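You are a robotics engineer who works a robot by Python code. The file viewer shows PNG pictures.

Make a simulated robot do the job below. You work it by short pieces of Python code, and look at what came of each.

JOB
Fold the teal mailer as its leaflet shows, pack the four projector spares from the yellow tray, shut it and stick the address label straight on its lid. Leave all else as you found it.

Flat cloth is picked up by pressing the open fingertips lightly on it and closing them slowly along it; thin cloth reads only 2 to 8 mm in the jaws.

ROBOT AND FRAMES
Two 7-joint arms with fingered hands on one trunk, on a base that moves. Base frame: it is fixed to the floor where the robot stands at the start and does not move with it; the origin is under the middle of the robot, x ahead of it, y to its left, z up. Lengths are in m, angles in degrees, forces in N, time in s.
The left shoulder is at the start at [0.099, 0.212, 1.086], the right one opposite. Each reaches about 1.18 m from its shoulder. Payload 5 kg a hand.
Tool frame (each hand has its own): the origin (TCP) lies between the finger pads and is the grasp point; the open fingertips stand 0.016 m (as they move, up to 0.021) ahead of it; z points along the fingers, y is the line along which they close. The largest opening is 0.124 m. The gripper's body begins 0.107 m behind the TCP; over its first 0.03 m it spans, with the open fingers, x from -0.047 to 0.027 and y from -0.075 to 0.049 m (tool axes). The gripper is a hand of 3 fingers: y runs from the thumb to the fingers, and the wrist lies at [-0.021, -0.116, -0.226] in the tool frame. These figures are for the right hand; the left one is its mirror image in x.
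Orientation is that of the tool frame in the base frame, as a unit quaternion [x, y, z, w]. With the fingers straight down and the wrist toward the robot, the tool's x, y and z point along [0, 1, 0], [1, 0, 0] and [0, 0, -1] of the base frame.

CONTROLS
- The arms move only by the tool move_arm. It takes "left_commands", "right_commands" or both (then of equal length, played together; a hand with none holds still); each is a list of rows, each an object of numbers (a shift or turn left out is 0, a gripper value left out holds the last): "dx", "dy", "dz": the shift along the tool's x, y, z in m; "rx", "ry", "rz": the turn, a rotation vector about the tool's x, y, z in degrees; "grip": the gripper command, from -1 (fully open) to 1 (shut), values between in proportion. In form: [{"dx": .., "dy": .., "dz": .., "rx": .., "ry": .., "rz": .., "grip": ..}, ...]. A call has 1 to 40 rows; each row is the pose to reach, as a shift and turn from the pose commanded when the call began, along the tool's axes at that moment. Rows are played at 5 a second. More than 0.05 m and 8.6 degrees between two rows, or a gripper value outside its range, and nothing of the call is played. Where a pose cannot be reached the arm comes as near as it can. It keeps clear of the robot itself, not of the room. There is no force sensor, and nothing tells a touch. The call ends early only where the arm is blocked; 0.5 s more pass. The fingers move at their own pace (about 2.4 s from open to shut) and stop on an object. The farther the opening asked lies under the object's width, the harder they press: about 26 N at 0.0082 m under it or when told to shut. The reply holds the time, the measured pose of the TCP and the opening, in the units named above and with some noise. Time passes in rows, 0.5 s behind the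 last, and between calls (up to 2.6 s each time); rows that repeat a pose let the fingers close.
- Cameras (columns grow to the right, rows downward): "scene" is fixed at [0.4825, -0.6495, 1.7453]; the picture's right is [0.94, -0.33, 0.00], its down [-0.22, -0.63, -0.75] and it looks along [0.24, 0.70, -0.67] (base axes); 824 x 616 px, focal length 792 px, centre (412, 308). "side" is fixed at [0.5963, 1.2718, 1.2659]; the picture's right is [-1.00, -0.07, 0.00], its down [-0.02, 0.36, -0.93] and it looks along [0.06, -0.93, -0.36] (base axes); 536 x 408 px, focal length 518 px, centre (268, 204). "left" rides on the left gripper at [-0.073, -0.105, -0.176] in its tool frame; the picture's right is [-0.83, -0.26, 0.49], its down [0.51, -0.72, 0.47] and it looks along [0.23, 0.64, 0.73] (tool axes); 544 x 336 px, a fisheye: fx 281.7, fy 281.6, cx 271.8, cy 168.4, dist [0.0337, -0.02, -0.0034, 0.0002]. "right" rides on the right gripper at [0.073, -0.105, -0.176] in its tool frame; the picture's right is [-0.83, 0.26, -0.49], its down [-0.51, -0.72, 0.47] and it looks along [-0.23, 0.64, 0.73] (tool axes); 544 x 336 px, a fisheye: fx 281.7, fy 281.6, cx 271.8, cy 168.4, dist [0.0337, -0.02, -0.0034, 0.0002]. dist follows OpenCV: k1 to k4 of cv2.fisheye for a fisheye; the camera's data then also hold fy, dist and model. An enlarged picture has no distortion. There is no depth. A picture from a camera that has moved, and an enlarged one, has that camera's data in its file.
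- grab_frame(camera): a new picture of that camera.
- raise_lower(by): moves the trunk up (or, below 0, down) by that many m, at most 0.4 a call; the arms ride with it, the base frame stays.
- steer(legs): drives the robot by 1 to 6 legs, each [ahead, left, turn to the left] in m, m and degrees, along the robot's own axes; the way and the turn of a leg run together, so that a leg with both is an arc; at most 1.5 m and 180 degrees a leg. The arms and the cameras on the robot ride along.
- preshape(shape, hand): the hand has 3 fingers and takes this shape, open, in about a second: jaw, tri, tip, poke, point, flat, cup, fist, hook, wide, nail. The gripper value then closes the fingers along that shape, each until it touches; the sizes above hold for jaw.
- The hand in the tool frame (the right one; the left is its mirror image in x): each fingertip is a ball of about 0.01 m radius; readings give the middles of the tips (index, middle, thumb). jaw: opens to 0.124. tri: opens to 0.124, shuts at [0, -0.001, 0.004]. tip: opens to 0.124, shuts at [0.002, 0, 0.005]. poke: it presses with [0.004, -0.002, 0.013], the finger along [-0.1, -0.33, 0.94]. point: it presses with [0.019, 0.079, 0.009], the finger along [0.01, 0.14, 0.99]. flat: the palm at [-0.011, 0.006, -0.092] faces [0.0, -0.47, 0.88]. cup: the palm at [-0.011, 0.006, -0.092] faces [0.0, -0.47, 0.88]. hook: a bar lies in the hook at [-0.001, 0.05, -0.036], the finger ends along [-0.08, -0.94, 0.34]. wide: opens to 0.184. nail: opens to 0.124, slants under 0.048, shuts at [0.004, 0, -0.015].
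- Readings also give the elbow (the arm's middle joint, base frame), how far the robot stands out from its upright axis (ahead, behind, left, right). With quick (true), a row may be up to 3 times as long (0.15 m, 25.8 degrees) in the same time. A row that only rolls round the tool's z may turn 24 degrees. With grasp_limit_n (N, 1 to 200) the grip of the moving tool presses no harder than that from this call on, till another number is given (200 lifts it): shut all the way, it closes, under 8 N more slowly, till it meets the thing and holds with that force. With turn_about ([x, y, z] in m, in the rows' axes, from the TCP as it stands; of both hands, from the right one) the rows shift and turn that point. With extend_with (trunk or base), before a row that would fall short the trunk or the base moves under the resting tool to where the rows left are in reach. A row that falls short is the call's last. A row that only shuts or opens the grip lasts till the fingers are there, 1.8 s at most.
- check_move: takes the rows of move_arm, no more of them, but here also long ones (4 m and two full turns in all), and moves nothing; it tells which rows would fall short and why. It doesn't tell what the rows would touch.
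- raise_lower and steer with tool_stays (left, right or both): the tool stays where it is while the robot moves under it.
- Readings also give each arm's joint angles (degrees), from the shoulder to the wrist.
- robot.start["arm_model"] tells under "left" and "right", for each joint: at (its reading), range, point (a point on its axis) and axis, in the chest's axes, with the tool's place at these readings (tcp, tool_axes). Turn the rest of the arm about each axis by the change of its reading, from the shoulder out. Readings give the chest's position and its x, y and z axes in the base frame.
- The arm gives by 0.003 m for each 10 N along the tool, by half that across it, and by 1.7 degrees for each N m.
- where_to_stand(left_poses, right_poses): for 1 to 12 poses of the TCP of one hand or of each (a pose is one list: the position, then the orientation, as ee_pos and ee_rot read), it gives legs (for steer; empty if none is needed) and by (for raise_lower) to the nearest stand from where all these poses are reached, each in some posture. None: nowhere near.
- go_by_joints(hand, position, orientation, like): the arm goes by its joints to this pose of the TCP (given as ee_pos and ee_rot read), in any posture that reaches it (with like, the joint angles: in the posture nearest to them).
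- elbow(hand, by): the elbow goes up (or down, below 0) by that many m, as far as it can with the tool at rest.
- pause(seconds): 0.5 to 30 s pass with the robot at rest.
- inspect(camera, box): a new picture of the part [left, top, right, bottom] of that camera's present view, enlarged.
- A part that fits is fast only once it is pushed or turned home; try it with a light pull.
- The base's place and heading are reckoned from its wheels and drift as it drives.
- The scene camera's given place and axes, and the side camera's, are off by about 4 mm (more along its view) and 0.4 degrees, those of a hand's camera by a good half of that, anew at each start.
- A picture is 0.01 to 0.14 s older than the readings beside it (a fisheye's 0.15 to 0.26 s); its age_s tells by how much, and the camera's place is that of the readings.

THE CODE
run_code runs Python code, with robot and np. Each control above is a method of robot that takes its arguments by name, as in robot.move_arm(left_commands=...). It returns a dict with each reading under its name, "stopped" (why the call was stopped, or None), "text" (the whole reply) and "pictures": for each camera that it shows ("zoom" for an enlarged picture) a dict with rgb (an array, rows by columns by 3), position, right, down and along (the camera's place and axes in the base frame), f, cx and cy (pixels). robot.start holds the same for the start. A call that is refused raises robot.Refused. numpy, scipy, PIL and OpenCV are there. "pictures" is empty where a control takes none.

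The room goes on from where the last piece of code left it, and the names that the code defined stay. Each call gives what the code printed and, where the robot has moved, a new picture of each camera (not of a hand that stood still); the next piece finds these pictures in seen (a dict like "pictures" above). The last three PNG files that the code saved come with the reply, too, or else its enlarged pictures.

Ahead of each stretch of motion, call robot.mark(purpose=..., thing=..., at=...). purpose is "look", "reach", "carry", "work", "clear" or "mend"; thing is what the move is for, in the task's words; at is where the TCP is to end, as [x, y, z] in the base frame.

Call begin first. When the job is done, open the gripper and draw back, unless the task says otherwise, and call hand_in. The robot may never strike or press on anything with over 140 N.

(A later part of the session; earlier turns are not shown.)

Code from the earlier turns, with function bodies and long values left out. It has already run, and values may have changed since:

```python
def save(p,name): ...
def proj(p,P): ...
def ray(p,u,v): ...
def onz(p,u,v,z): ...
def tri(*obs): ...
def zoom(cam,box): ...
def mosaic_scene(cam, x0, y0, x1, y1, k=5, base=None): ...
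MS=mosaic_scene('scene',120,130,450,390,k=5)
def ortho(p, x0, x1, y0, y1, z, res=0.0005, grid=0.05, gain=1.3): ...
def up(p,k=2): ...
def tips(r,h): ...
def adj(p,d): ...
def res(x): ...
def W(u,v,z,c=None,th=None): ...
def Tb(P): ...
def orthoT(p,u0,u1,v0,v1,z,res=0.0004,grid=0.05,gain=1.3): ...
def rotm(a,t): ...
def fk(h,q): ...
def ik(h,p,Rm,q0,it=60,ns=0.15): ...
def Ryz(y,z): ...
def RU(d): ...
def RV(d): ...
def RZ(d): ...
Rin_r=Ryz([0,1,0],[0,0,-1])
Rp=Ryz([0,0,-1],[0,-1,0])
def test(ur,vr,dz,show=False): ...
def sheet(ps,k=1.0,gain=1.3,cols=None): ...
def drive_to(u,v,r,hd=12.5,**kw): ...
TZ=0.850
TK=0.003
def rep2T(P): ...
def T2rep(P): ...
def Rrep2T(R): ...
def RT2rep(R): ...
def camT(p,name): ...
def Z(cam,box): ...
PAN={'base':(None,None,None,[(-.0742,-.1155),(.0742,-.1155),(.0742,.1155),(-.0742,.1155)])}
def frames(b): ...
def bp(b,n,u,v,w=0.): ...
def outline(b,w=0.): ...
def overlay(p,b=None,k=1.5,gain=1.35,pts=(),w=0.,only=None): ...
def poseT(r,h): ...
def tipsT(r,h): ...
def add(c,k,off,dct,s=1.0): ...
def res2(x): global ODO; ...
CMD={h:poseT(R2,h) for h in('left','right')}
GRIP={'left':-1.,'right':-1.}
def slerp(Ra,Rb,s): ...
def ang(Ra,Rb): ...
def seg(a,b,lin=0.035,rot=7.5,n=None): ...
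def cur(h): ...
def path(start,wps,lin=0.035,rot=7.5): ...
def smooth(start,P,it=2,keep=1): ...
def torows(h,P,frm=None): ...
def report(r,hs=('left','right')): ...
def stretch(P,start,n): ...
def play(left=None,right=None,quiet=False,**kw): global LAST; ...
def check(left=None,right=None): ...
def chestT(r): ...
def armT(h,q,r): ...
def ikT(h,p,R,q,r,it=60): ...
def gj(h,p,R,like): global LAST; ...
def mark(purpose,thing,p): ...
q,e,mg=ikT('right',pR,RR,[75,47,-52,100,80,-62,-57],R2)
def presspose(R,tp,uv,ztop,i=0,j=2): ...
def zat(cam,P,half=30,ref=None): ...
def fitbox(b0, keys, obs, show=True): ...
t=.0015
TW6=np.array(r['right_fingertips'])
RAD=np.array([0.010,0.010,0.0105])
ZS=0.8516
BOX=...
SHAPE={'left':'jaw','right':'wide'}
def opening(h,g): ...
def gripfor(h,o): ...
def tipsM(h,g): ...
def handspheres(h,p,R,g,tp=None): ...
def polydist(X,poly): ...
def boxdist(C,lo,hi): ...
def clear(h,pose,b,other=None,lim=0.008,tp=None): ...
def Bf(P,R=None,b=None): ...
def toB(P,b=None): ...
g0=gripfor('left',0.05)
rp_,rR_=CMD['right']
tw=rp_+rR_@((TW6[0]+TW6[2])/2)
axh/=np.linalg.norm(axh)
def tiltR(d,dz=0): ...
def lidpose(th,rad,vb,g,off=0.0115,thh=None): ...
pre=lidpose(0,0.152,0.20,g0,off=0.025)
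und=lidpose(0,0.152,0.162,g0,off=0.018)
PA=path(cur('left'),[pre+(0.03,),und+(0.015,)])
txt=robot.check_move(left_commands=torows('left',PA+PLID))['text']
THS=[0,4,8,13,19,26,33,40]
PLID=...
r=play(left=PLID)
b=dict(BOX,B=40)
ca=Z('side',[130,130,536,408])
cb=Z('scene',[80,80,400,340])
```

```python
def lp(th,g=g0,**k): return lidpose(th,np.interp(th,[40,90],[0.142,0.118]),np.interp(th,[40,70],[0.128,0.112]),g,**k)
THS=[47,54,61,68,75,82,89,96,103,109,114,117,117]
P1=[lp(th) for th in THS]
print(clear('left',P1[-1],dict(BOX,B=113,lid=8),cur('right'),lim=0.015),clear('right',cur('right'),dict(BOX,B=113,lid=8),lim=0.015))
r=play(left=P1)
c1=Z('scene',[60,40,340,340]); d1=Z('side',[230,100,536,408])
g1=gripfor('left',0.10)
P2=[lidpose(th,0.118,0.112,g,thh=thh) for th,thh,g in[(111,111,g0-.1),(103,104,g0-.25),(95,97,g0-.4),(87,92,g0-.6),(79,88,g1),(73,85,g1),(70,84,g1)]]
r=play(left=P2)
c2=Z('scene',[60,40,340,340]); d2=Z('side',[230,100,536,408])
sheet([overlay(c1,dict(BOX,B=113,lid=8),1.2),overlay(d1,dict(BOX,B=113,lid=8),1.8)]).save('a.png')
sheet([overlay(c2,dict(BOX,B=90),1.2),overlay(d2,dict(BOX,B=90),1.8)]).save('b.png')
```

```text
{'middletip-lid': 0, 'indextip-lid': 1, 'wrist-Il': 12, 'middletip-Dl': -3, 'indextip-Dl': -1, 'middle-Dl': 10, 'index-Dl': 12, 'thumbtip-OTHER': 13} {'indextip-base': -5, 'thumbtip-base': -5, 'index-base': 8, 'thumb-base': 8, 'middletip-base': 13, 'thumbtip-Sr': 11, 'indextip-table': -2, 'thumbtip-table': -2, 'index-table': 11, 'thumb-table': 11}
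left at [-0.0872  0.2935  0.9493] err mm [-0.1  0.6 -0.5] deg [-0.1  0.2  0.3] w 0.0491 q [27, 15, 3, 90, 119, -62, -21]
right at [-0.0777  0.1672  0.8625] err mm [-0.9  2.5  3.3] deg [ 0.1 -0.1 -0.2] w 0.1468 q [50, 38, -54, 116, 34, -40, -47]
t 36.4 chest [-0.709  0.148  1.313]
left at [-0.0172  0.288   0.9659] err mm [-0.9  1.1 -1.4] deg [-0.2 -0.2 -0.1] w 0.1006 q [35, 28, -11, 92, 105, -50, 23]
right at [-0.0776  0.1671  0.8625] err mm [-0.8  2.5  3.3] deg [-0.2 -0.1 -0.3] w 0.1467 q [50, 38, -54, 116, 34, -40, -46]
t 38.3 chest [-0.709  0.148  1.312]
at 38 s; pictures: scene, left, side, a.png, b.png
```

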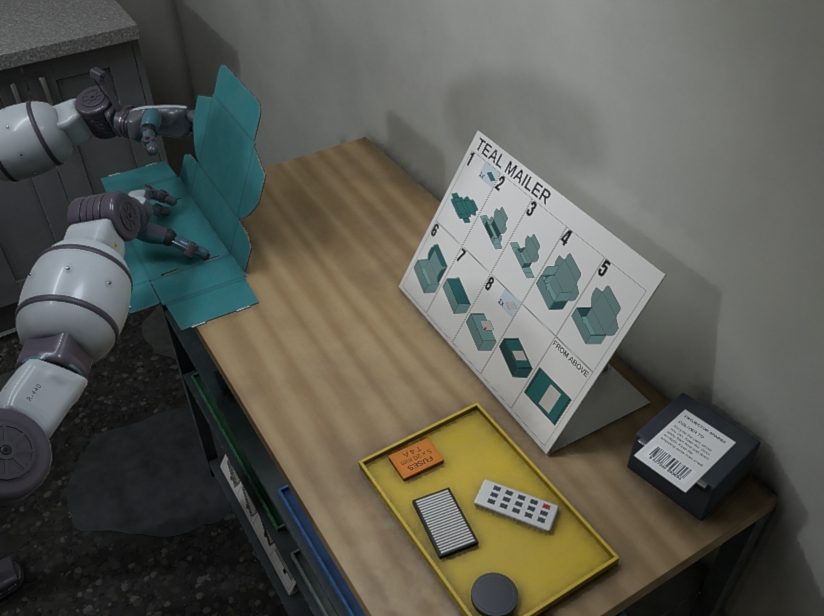

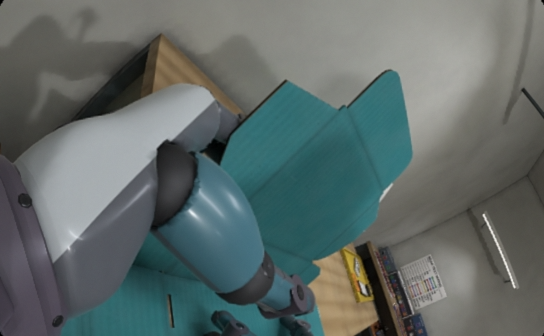

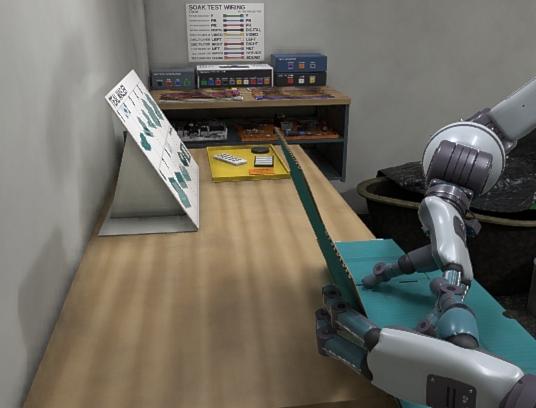

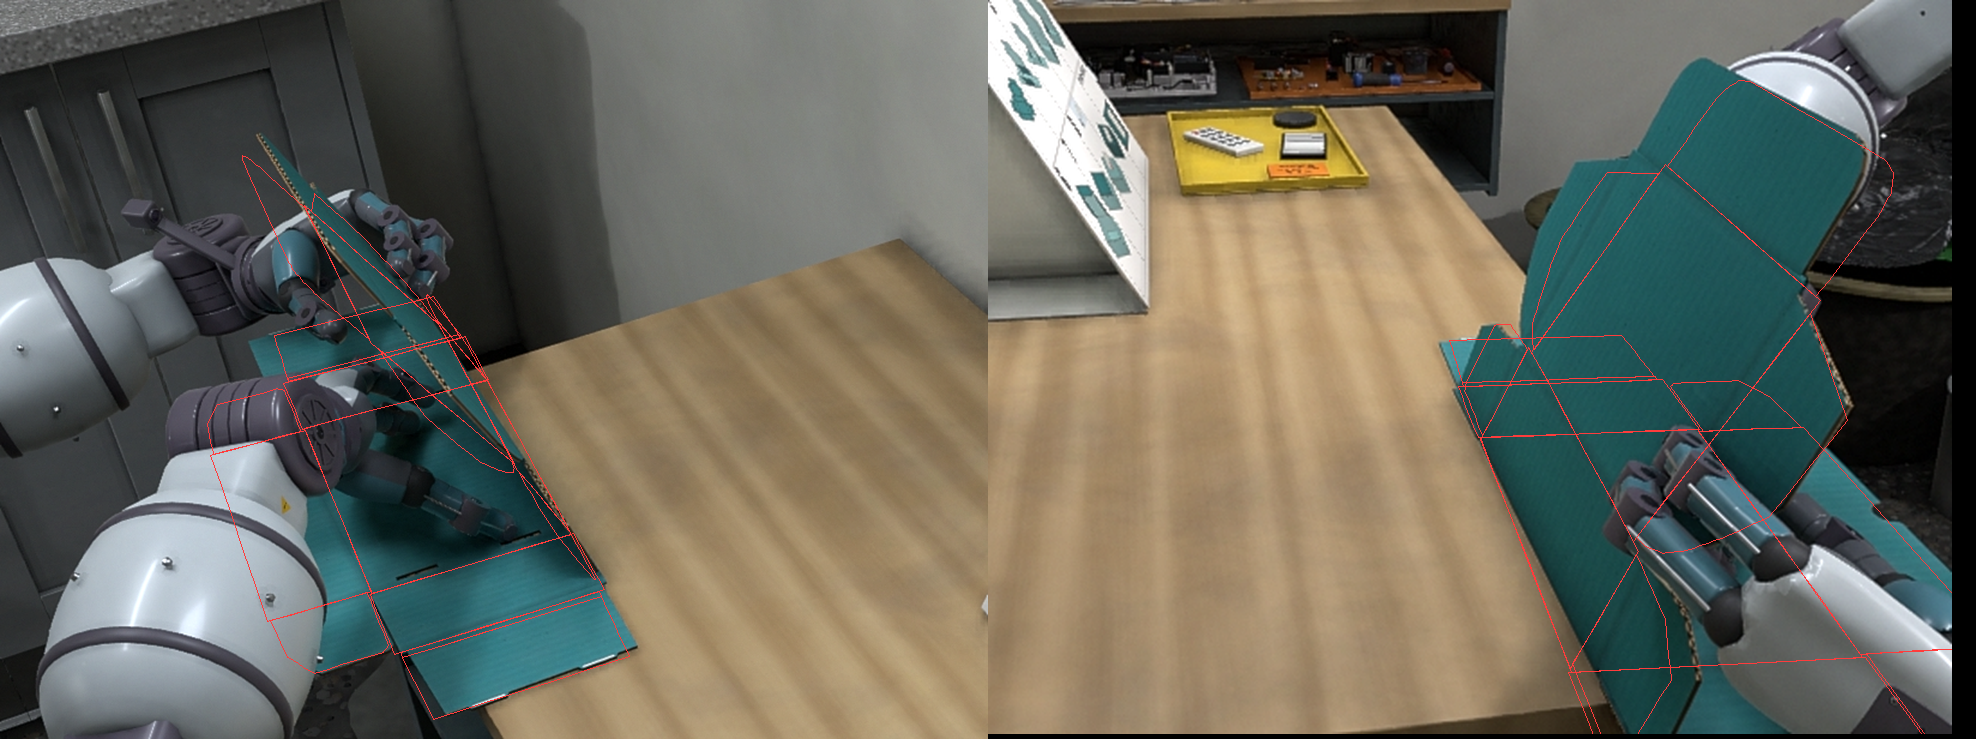

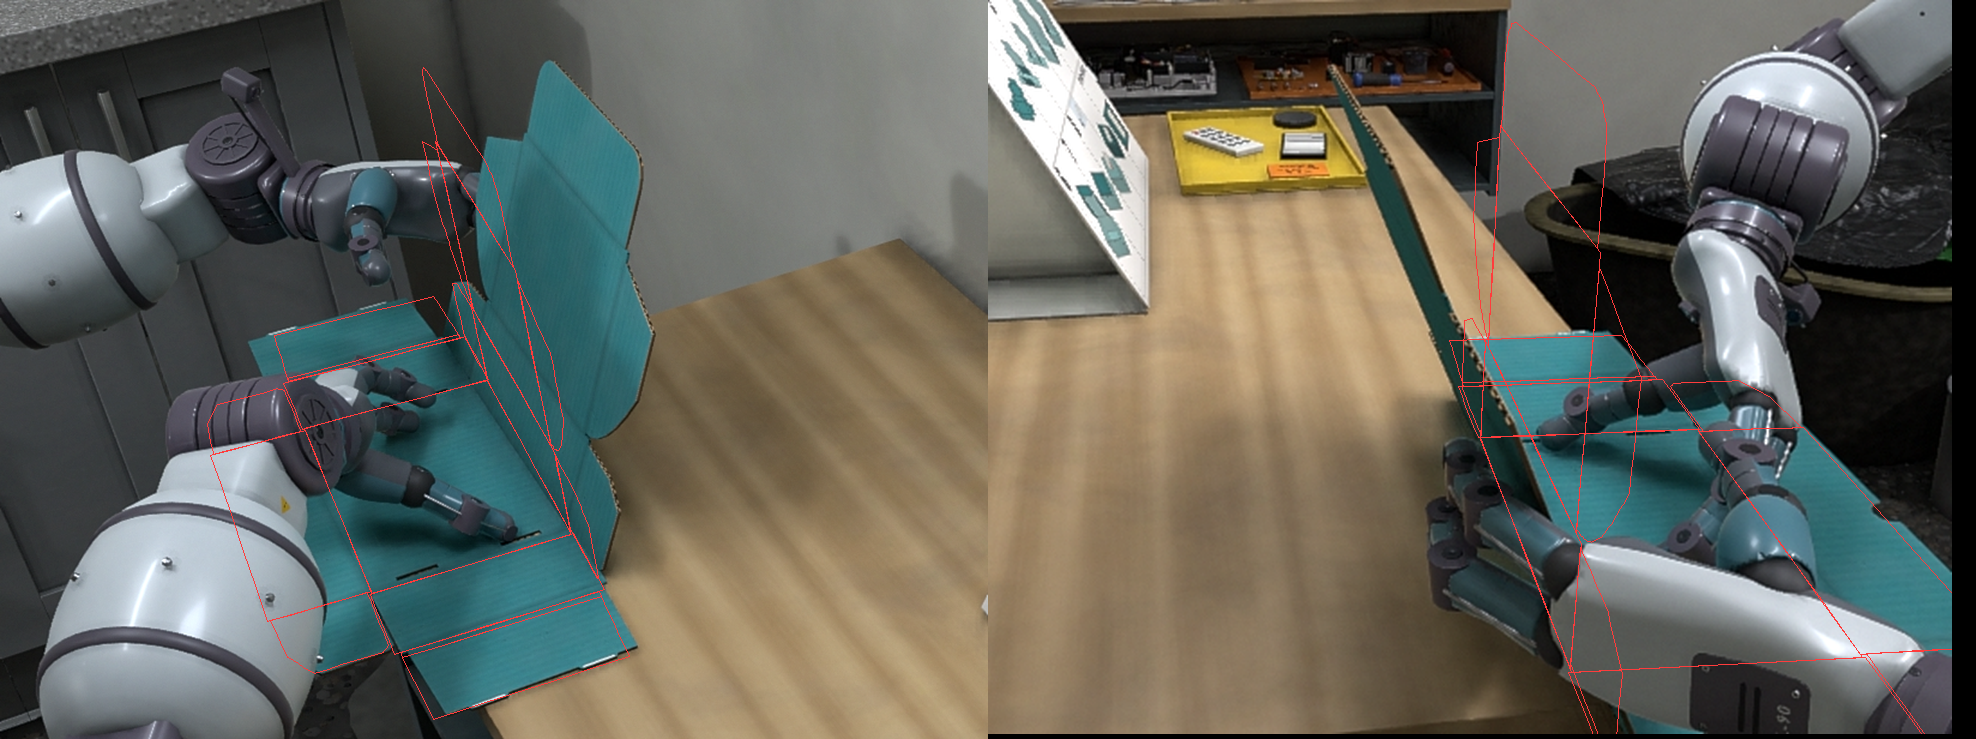

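```python
sheet([c1],1.9).save('a.png'); sheet([c2],1.9).save('b.png')
sheet([overlay(zat('side',tipsT(r,'left')[0],45),None,1.6),overlay(zat('left',tipsT(r,'left')[0],70),None,1.3)]).save('c.png')
print(r['left_fingertips'])
```

```text
[[-0.0082, 0.0602, 0.0051], [0.0158, 0.0587, 0.005], [0.0008, -0.061, 0.0039]]
at 38 s; pictures: a.png, b.png, c.png
```

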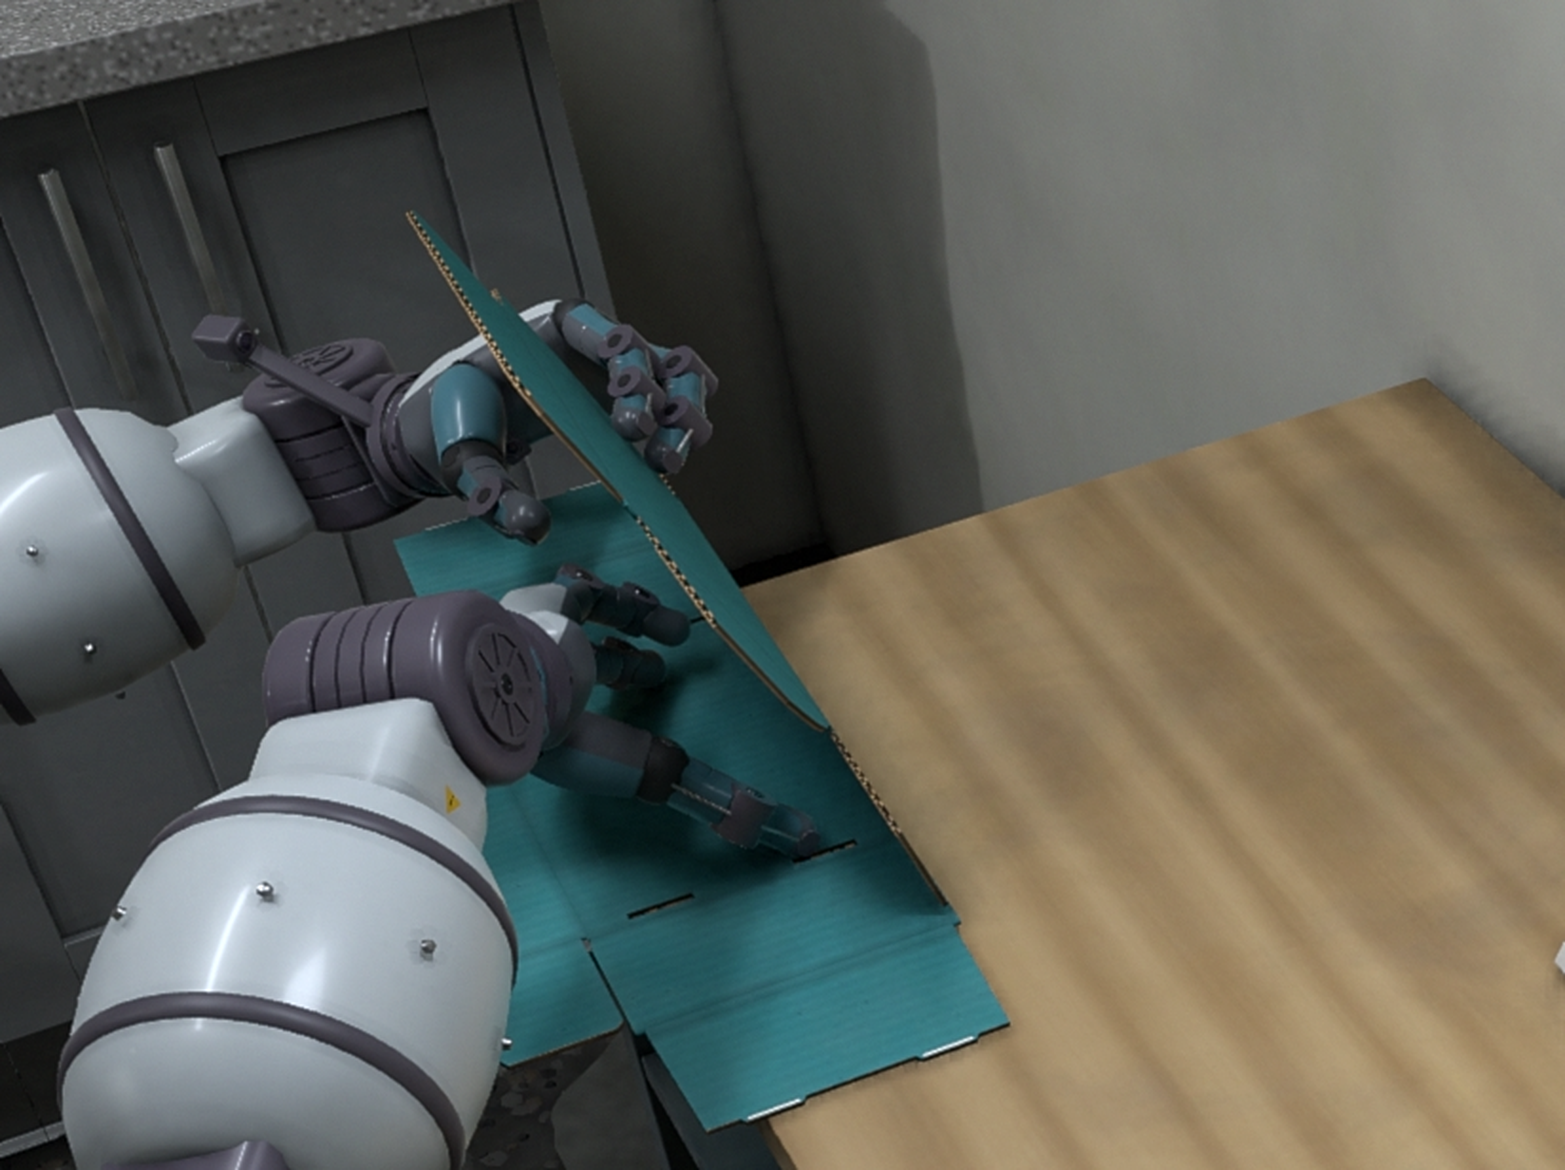

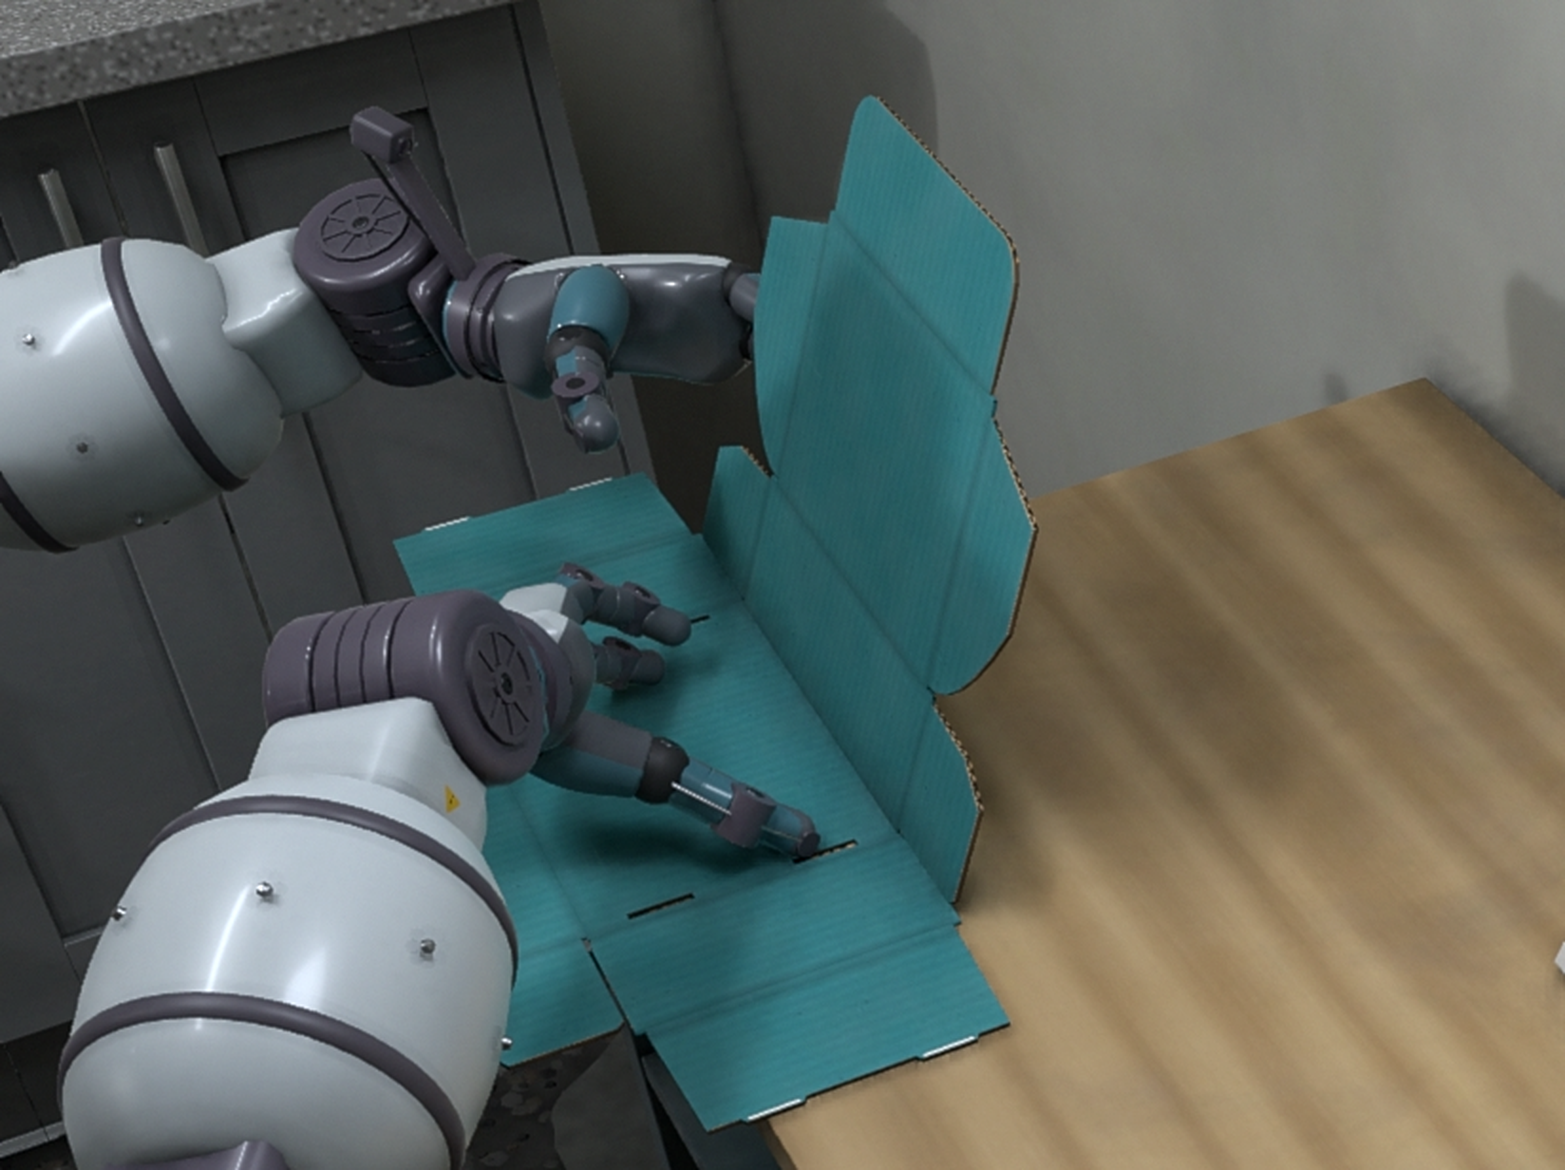

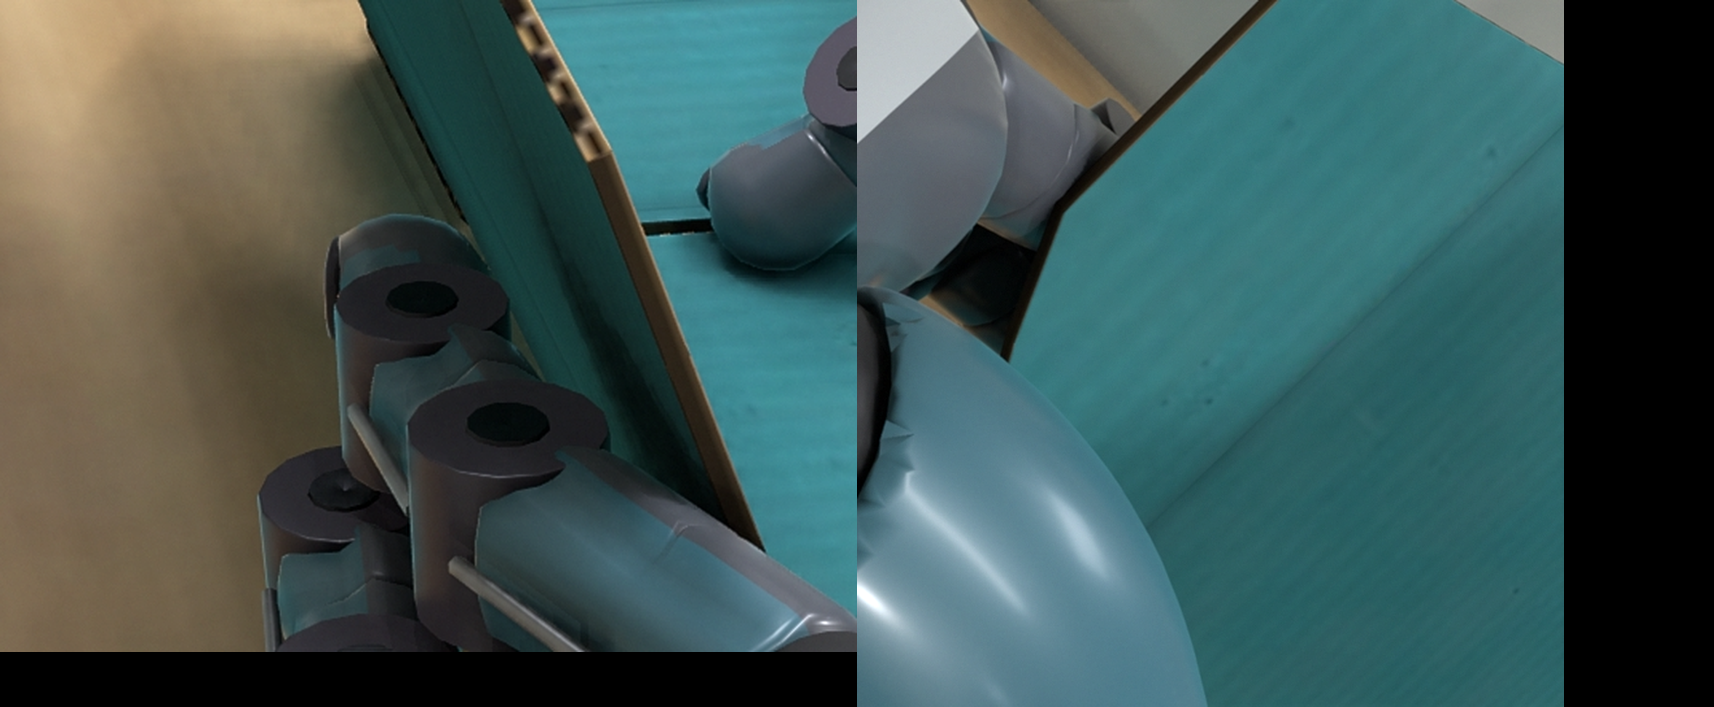

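```python
k=1.9
base_obs=lambda c:[(c,k,'Ir',(.0682,-.2662,t),(1009,1023)),(c,k,'Ir',(-.0682,-.2662,t),(707,1131)),(c,k,'Il',(-.0682,.2662,t),(394,540)),(c,k,'Sr',(.0755,-.189,t),(959,920))]
b2=fitbox(dict(BOX,B=70),['u','v','yaw','B','lid','Dl','Dr'],base_obs(c2)+[(c2,k,'Il',(.0682,.2662,t),(645,474)),(c2,k,'lid',(.292,.1045,t),(832,212)),(c2,k,'lid',(.292,-.1045,t),(992,398)),(c2,k,'Dl',(.263,.169,t),(772,217)),(c2,k,'Dr',(.263,-.169,t),(1032,526)),(c2,k,'Br',(.1295,-.183,t),(977,812)),(c2,k,'Bl',(.1295,.183,t),(721,447))])
b1=fitbox(dict(b2,B=110),['B','lid'],[(c1,k,'lid',(.292,-.1045,0),(629,506)),(c1,k,'Dr',(.263,-.169,0),(714,622)),(c1,k,'Br',(.1295,-.183,0),(900,836)),(c1,k,'B',(.147,-.113,0),(829,728))])
print(clear('left',poseT(r,'left')+(g1,),b2,lim=0.02,tp=r['left_fingertips']))
```

```text
{'u': -0.1012, 'v': 0.1793, 'yaw': -1.4402, 'B': 67.3078, 'lid': 0.8182, 'Dl': 1.9339, 'Dr': 0.881} res mm [ 0.1 -0.7 -0.2 -0.3  0.   0.1  0.6 -0.2 -0.2 -1.8 -0.4  0.2  0.3  1.9
  0.1 -0.7 -0.1  1.7  0.5  0.2 -0.5 -0.4]
{'B': 107.4538, 'lid': 6.992} res mm [ 0.3  0.   1.1  1.8  0.1  0.  -0.1  0.4]
{'indextip-lid': 7, 'middletip-lid': 12, 'index-lid': 19, 'indextip-Dl': 7, 'index-Dl': 7, 'middletip-Dl': 12}
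at 38 s; pictures: none, as the robot has not moved
```

```python
BOX=b2
tpR=np.array(r['right_fingertips']); print(tpR, toB(tipsT(r,'right')))
rp_,rR_=CMD['right']; tw=rp_+rR_@((tpR[0]+tpR[2])/2); axh=rR_@(tpR[0]-tpR[2]); axh/=np.linalg.norm(axh)
def nob(d): return {k:v for k,v in d.items() if not any(k.endswith(s) for s in('tip-base','tip-table'))}
def lidpose2(th,rad,vb,g,thh,pitch=0,off=0.0115):
    Q=RV(-th); c=np.array([0.0742,vb,0])+Q@[rad,0,-off]; R=RV(-thh)@RU(pitch)@Rp
    tp=tipsM('left',g)@R.T; n=Q@[0,0,1]; m=(tp[0]+tp[1])/2; m=m+n*(max(tp[0]@n,tp[1]@n)-m@n)
    p,R=Bf(c-m,R); return (p,R,g)
bb=dict(BOX,B=135,lid=7)
for d in(10,15,20,25): print(d,nob(clear('right',tiltR(d),bb,lim=0.012,tp=tpR)))
for thh,pitch,o,vb,rad in[(115,0,.035,.125,.12),(110,15,.04,.125,.12),(120,20,.04,.125,.12),(110,20,.045,.12,.11),(105,10,.035,.125,.11)]:
    ps=lidpose2(138,rad,vb,gripfor('left',o),thh,pitch)
    print(thh,pitch,clear('left',ps,dict(bb,Dl=3),tiltR(18),lim=0.015), np.round(toB(ps[0]+ps[1]@[0.021,-0.116,-0.226]),3), ikT('left',ps[0],ps[1],r['left_joint angles'],r)[0].round())
```

```text
[[ 0.0092  0.0828 -0.0035]
 [-0.0161  0.0842 -0.0022]
 [-0.0001 -0.0847 -0.0045]] [[ 0.00800983  0.07028777  0.00974457]
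 [ 0.02544227  0.07248557  0.02804811]
 [ 0.02813686 -0.09625952  0.01054565]]
10 {'thumb-base': 4, 'index-base': 5, 'middletip-B': 5, 'middle-B': 11, 'wrist-lid': -7, 'palm-lid': -1, 'middle-lid': 10, 'wrist-tuck': -5, 'palm-tuck': 11, 'thumbtip-Sr': 6, 'wrist-Dr': -7, 'palm-Dr': 5, 'thumb-table': 7, 'index-table': 8}
15 {'thumb-base': 3, 'index-base': 3, 'cam-Fr': 2, 'middletip-B': 6, 'wrist-lid': 7, 'middletip-lid': 11, 'middle-lid': 12, 'wrist-tuck': 9, 'thumbtip-Sr': 6, 'wrist-Dr': 7, 'thumb-table': 6, 'index-table': 6}
20 {'thumb-base': 1, 'index-base': 2, 'cam-F': 12, 'cam-Fr': -6, 'middletip-B': 7, 'middletip-lid': 10, 'thumbtip-Sr': 6, 'thumb-table': 4, 'index-table': 5}
25 {'thumb-base': -1, 'index-base': 0, 'index-F': 11, 'cam-F': 11, 'cam-Fr': 1, 'middletip-B': 7, 'middletip-lid': 10, 'thumbtip-Sr': 6, 'thumb-table': 2, 'index-table': 3}
115 0 {'middletip-lid': 11, 'wrist-Il': 13, 'middletip-Dl': 0, 'indextip-Dl': 11, 'middle-Dl': 13} [-0.126  0.356  0.017] [ 21.  10.  11.  96. 112. -66. -17.]
110 15 {'middletip-lid': 11, 'middletip-Dl': 0, 'middle-Dl': 9, 'indextip-Dl': 13} [-0.185  0.31   0.009] [ 14.   6.  10. 104. 110. -49. -15.]
120 20 {'middletip-lid': 11, 'palm-Il': 5, 'middletip-Dl': 0, 'middle-Dl': 8, 'indextip-Dl': 9, 'thumbtip-OTHER': 12} [-0.182  0.292 -0.031] [ 15.  -1.  14. 100. 119. -54. -31.]
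110 20 {'middletip-lid': 7, 'middletip-Dl': -1, 'middle-Dl': 6, 'indextip-Dl': 12, 'thumbtip-OTHER': 7} [-0.195  0.286 -0.004] [ 12.   4.   9. 105. 111. -45. -18.]
105 10 {'middletip-lid': 11, 'thumbtip-lid': 14, 'middletip-Dl': -1, 'middle-Dl': 9, 'thumbtip-Dl': 10, 'thumb-Dl': 13, 'indextip-Dl': 14} [-0.165  0.328  0.024] [ 16.  10.   9. 103. 107. -51.  -6.]
at 38 s; pictures: none, as the robot has not moved
```

```python
gA=gripfor('left',0.04)
TH=[72,80,88,96,104,111,118,124,130,135,139,139]
def lp2(th,g): return lidpose2(th,np.interp(th,[70,139],[0.118,0.112]),np.interp(th,[70,139],[0.113,0.122]),g,np.interp(th,[70,139],[85,112]),np.interp(th,[70,139],[0,-16]))
P1=[lp2(th,np.interp(th,[70,110],[g1,gA])) for th in TH]
Rr_=[tiltR(min(15,2.2*(i+1))) for i in range(len(TH))]
for th,ps,pr in zip(TH,P1,Rr_): print(th,{k:v for k,v in clear('left',ps,dict(BOX,B=th-3,lid=7,Dl=3),pr,lim=0.012).items() if not k.startswith(('index','middle'))})
txt=robot.check_move(left_commands=torows('left',P1),right_commands=torows('right',Rr_))['text']; print(txt)
if 'short' not in txt:
    r=play(left=P1,right=Rr_)
    c1=Z('scene',[60,40,340,340]); d1=Z('side',[230,100,536,408])
    TB=[133,125,117,109,101,93,86,80,77]
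    P2=[lp2(th,np.interp(th,[85,133],[gripfor('left',0.085),gA])) for th in TB]
    r=play(left=P2,right=[tiltR(d) for d in np.linspace(14,0,len(TB))])
    c2=Z('scene',[60,40,340,340]); d2=Z('side',[230,100,536,408])
    overlay(c1,dict(BOX,B=135,lid=7),1.7).save('a.png'); overlay(c2,dict(BOX,B=90),1.7).save('b.png')
```

```text
72 {}
80 {}
88 {}
96 {}
104 {}
111 {}
118 {}
124 {}
130 {}
135 {'thumb-Dl': 10}
139 {'thumb-Dl': 8}
139 {'thumb-Dl': 8}
every row is in reach
left fingertips at the last pose, as now bent (base frame): [[0.444, 0.761, 0.96], [0.452, 0.763, 0.937], [0.334, 0.774, 0.909]]
right fingertips at the last pose, as now bent (base frame): [[0.439, 0.713, 0.858], [0.45, 0.716, 0.88], [0.491, 0.554, 0.859]]
left at [-0.1228  0.3165  0.9303] err mm [ 0.2  2.  -1.1] deg [-0.2 -0.2 -0.2] w 0.0409 q [29, 23, -1, 89, 119, -71, -17]
right at [-0.0787  0.1653  0.8629] err mm [-1.5  0.8  2.2] deg [-0.3 -0.1 -0.3] w 0.1479 q [41, 37, -50, 116, 18, -29, -49]
t 41.2 chest [-0.709  0.147  1.312]
left at [-0.0353  0.2981  0.9667] err mm [ 0.   0.4 -1.9] deg [-0.  -0.3 -0. ] w 0.0838 q [32, 27, -8, 95, 107, -48, 18]
right at [-0.0771  0.166   0.8629] err mm [-0.4  1.4  3.7] deg [-0.  -0.6  0.2] w 0.1476 q [50, 39, -54, 116, 34, -40, -47]
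t 43.5 chest [-0.708  0.147  1.312]
at 43 s; pictures: scene, left, side, a.png, b.png
```

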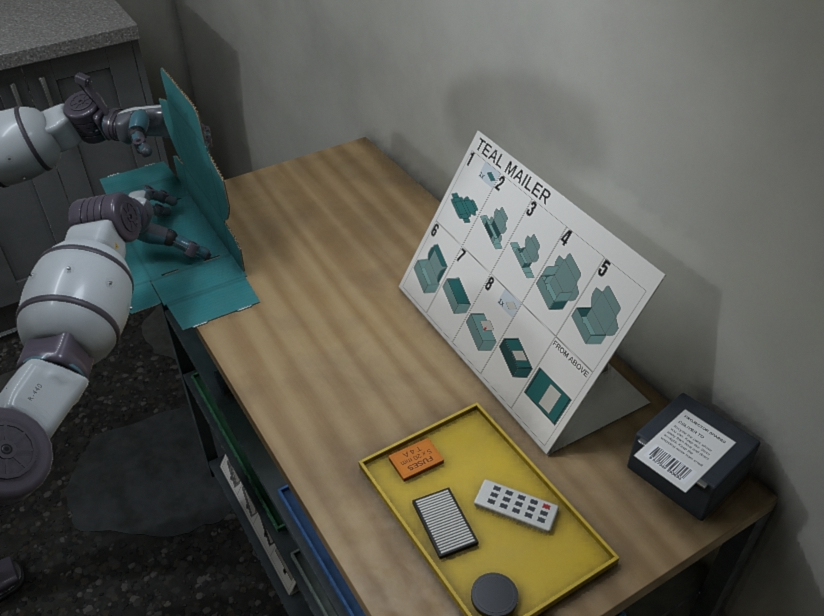

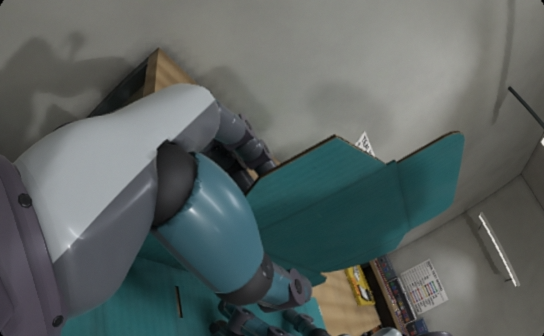

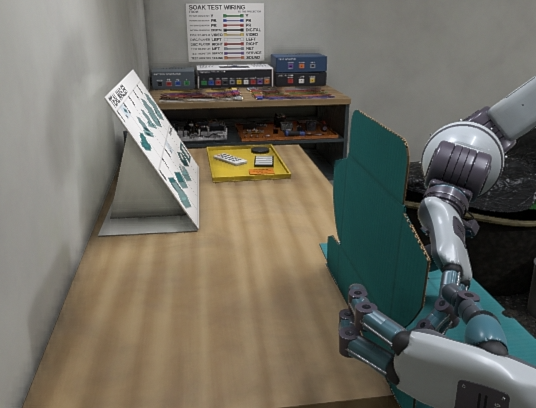

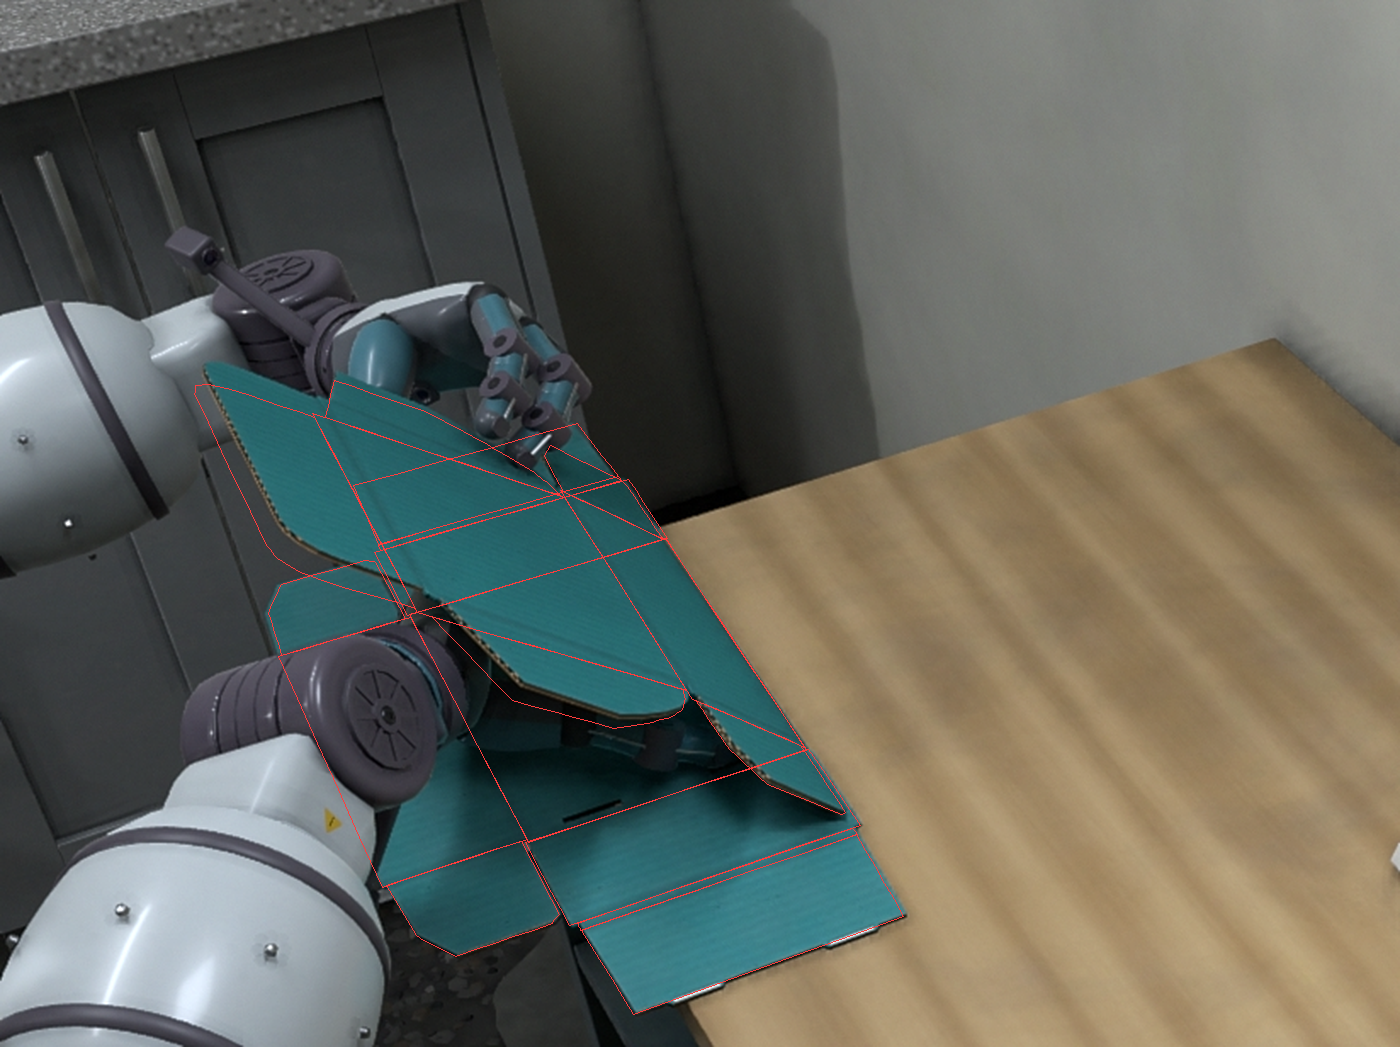

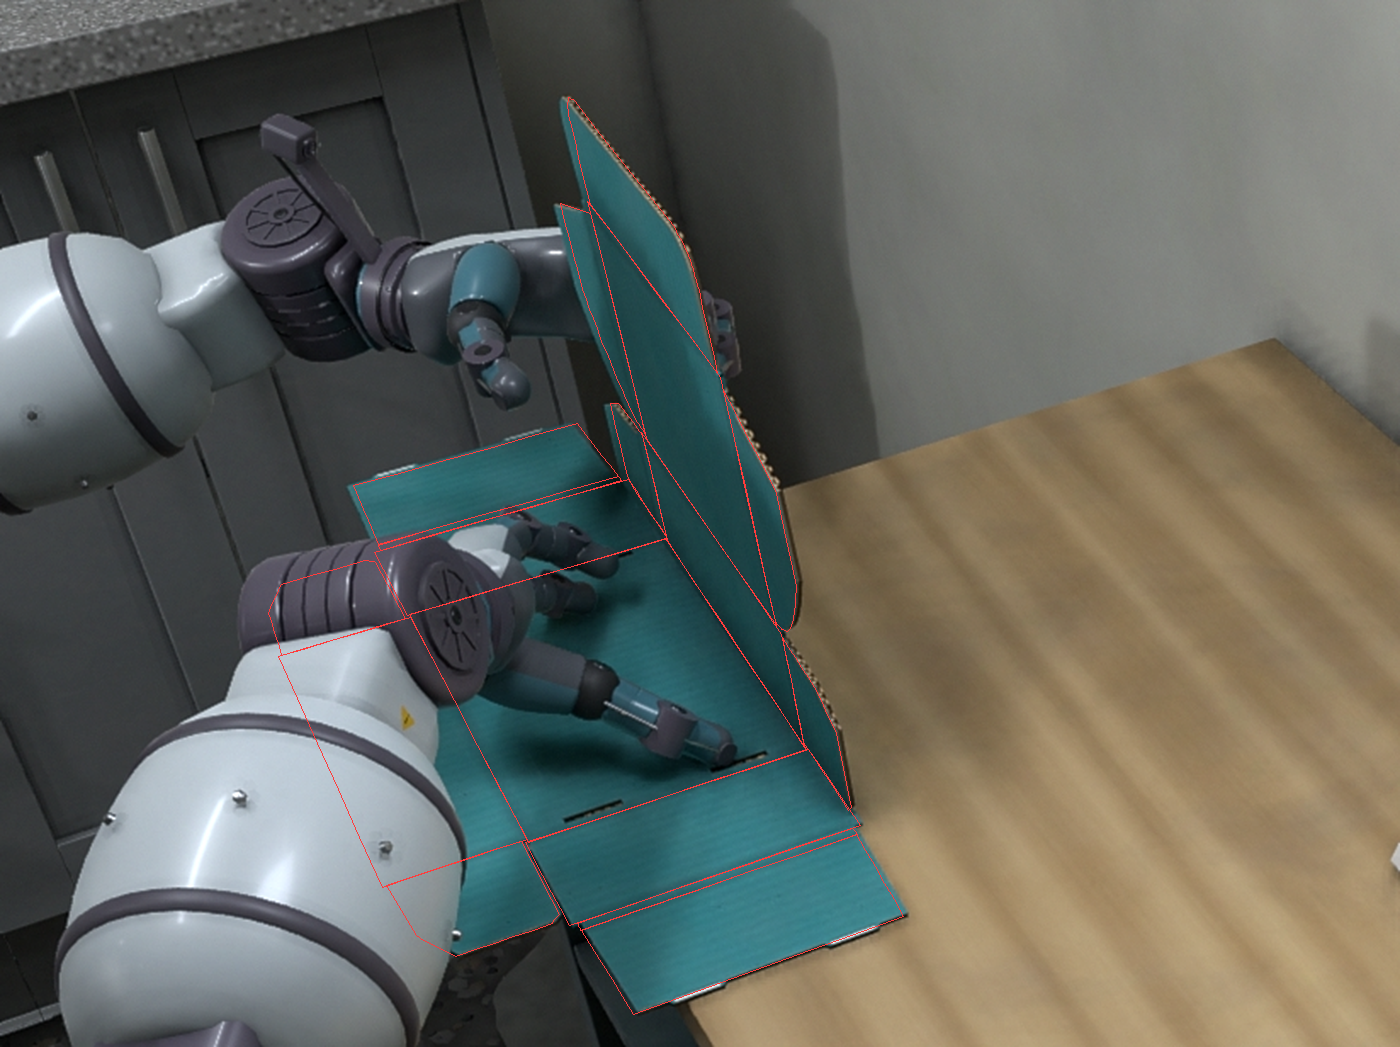

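```python
BOX=dict(BOX,B=89.5,lid=0.5,Dl=1,Dr=0)
def touch(h,b,n,uv,R,g,side=-1,finger=0,gap=0.,only=None,tp=None):
    # put the given fingertip at panel point uv on its outer (-1) or inner (+1) face, then back off till nothing of the hand is in the panel
    Fm=frames(b); Rn,tn=Fm[n]; tpp=tipsM(h,g) if tp is None else np.array(tp)
    p=Rn@np.array([uv[0],uv[1],side*(0.0015+RAD[finger])])+tn-R@tpp[finger]
    for _ in range(40):
        C,Rr,N=handspheres(h,p,R,g,tp=tp); X=(C-tn)@Rn; m=np.array([(only is None or a.startswith(only)) for a in N])
        d=(polydist(X,PAN[n][3])-Rr-0.0015)[m].min()
        if d>-0.0002: break
        p=p+Rn[:,2]*side*max(-d*0.8,0.0003)
    return (p+Rn[:,2]*side*gap,R,g)
Rside=Ryz([1,0,0],[0,-1,0])
for tilt,uu in[(12,0.024),(10,0.026),(15,0.028)]:
    pp,Rpp=presspose(RZ(BOX['yaw'])@RV(-tilt)@Rin_r,TW6,Bf([uu,-0.005,0])[:2],ZS)
    print(tilt,uu,nob(clear('right',(pp,Rpp,-0.6),dict(BOX,F=137),lim=0.012,tp=TW6)))
pp,Rpp=presspose(RZ(BOX['yaw'])@RV(-13)@Rin_r,TW6,Bf([0.026,-0.005,0])[:2],ZS)
SHAPE['left']='wide'
def fp(th,gap=0.,g=-0.7):
    R=RZ(BOX['yaw']+np.interp(th,[0,135],[45,35]))@RU(np.interp(th,[0,135],[-22,-35]))@Rside
    return touch('left',dict(BOX,F=th),'F',(-0.0742-0.06,0.035),R,g,gap=gap,only=('index','middle'))
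for th in(0,15,30,45,60,75,90,105,120,137):
    ps=fp(th); print(th,np.round(toB(ps[0]),3),clear('left',ps,dict(BOX,F=th),(pp,Rpp,-0.6),lim=0.01),ikT('left',ps[0],ps[1],r['left_joint angles'],r)[0].round())
SHAPE['left']='jaw'
```

```text
12 0.024 {}
10 0.026 {'wrist-lid': 8, 'wrist-tuck': 8, 'wrist-Dr': 8}
15 0.028 {}
0 [-0.189 -0.033 -0.017] {'indextip-F': 0, 'index-F': 7} [-14. -21.  -1. 105. 143. -40. -58.]
15 [-0.192 -0.032 -0.001] {'indextip-F': 0, 'index-F': 10} [-14. -20.  -2. 106. 142. -40. -56.]
30 [-0.189 -0.031  0.015] {'indextip-F': 0} [-14. -20.  -2. 108. 141. -39. -54.]
45 [-0.184 -0.03   0.03 ] {'indextip-F': 0} [-14. -19.  -2. 109. 141. -39. -51.]
60 [-0.174 -0.029  0.042] {'indextip-F': 0, 'middletip-F': 4} [-12. -19.  -3. 109. 140. -38. -49.]
75 [-0.164 -0.028  0.05 ] {'middletip-F': 0, 'indextip-F': 2, 'middle-F': 10} [-11. -18.  -3. 109. 139. -38. -47.]
90 [-0.156 -0.027  0.056] {'middletip-F': 0, 'middle-F': 7, 'indextip-F': 8} [ -9. -18.  -2. 109. 139. -39. -45.]
105 [-0.146 -0.026  0.06 ] {'middletip-F': 0, 'middle-F': 3} [ -8. -18.  -2. 108. 139. -39. -43.]
120 [-0.134 -0.025  0.063] {'middle-base': 7, 'middle-F': 0, 'middletip-F': 0} [ -6. -18.  -2. 107. 139. -40. -41.]
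137 [-0.123 -0.023  0.067] {'middle-base': 5, 'middle-F': 0, 'middletip-F': 8} [ -4. -18.  -1. 106. 138. -40. -39.]
at 43 s; pictures: none, as the robot has not moved
```

```python
SHAPE['left']='wide'
Rear=Ryz([1,0,0],[0,-0.87,-0.5]); qL=r['left_joint angles']; res_=[]
for yaw in(30,45,60):
  for thh in(15,35,55):
    for pit in(0,-15,-30):
      for g in(-0.7,):
        R=RZ(yaw)@RU(pit)@RV(-thh)@Rp; o=[]
        for th in(0,90,137):
            ps=touch('left',dict(BOX,F=th),'F',(-0.134,0.045),R,g,only=('index','middle')); cl=clear('left',ps,dict(BOX,F=th),(pp,Rpp,-0.6),lim=0.004)
            o.append(' '.join('%s:%d'%kv for kv in cl.items()))
            if th==0: q,e,mg=ikT('left',ps[0],ps[1],qL,r,it=30)
        print(yaw,thh,pit,round(ang(R,CMD['left'][1])),round(ang(R,Rear)),q.round(),' | '.join(o))
SHAPE['left']='jaw'
```

```text
30 15 0 79 91 [  2.  14.  -5. 139.  41. -71. 130.] index-F:0 indextip-F:1 | indextip-F:0 | indextip-F:0
30 15 -15 76 93 [ -5.  24.  -6. 134.  60. -45. 122.] indextip-F:0 | indextip-F:0 | indextip-F:0 index-F:1
30 15 -30 76 97 [ -6.  35. -13. 126. 100. -23.  89.] indextip-F:0 | indextip-F:0 | index-F:0 indextip-F:4
30 35 0 62 74 [ -7.   9.  -8. 139.  30. -55. 111.] index-F:0 indextip-F:1 | indextip-F:0 | indextip-F:0 middletip-F:1
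30 35 -15 60 78 [-11.  16.  -8. 133.  52. -33. 101.] indextip-F:0 | indextip-F:0 | middle-F:0 indextip-F:1 middletip-F:2 index-F:2
30 35 -30 61 84 [-12.  20. -10. 125. 100. -21.  60.] indextip-F:0 | indextip-F:0 | middle-base:1 middle-F:0 index-F:4
30 55 0 46 59 [-14.   7. -10. 135.  29. -34.  88.] index-F:0 indextip-F:2 | indextip-F:0 | middletip-F:0 middle-F:3
30 55 -15 45 65 [-14.  14. -12. 128.  61. -14.  69.] indextip-F:0 | indextip-F:0 | middle-F:0 middletip-F:1
30 55 -30 49 74 [-15.   1.  -4. 119. 113. -29.  20.] indextip-F:0 | indextip-F:0 | middle-base:1 middle-F:0
45 15 0 85 99 [ -3.  -2.  -6. 142.  22. -70. 132.] indextip-F:0 index-F:1 | indextip-F:0 | indextip-F:0
45 15 -15 81 99 [-11.   3.  -4. 137.  41. -48. 123.] indextip-F:0 | indextip-F:0 | indextip-F:0 index-F:3
45 15 -30 79 101 [-13.  18. -10. 130.  71. -20. 104.] indextip-F:0 | indextip-F:0 | index-F:0 indextip-F:1 middle-F:3
45 35 0 70 83 [-12.  -4. -12. 140.   9. -51. 118.] indextip-F:0 index-F:1 | indextip-F:0 | middletip-F:0 indextip-F:1
45 35 -15 67 85 [-16.  -2.  -9. 134.  33. -30. 105.] indextip-F:0 | indextip-F:0 | middletip-F:0 middle-F:1 indextip-F:2
45 35 -30 66 89 [-11.  24. -23. 126.  94.   7.  62.] indextip-F:0 | indextip-F:0 | middle-base:3 middle-F:0 middletip-F:4
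45 55 0 58 69 [-18.  -9. -13. 134.   6. -29.  97.] index-F:0 indextip-F:0 | indextip-F:0 | middletip-F:0
45 55 -15 56 74 [-19.  -5. -12. 127.  45. -11.  70.] indextip-F:0 | indextip-F:0 | middletip-F:0 middle-F:2
45 55 -30 58 80 [-19. -11.  -6. 119. 121. -22.   0.] indextip-F:0 | indextip-F:0 middletip-F:2 | middle-base:3 middle-F:0 middletip-F:3
60 15 0 93 108 [ -7. -11. -12. 142.   2. -63. 141.] indextip-F:0 index-F:2 | indextip-F:0 | indextip-F:0 middletip-F:3
60 15 -15 88 107 [-15. -10.  -8. 138.  21. -40. 129.] indextip-F:0 | indextip-F:0 | indextip-F:0 middletip-F:2
60 15 -30 84 107 [ -2.  36. -37. 131. 116.  28.  64.] indextip-F:0 | indextip-F:0 | indextip-F:0 middle-F:0 index-F:1 middletip-F:2
60 35 0 80 94 [-14. -13. -18. 137. -16. -45. 133.] indextip-F:0 index-F:1 | indextip-F:0 | middletip-F:0 indextip-F:4
60 35 -15 76 94 [-20. -17. -12. 133.  12. -22. 111.] indextip-F:0 | indextip-F:0 | middletip-F:0 middle-F:4
60 35 -30 74 97 [-14.  10. -25. 125.  90.  15.  54.] indextip-F:0 | indextip-F:0 middletip-F:3 | middle-F:0 middletip-F:2
60 55 0 70 81 [-22. -23. -16. 130. -22. -21. 113.] indextip-F:0 index-F:1 | indextip-F:0 | middletip-F:0
60 55 -15 68 84 [-22. -21. -13. 124.  43.  -2.  60.] indextip-F:0 | indextip-F:0 middletip-F:2 | middletip-F:0
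60 55 -30 68 89 [-20. -23.  -7. 116. 141. -21. -31.] indextip-F:0 | middletip-F:0 indextip-F:2 | middle-F:0 middletip-F:1
at 43 s; pictures: none, as the robot has not moved
```

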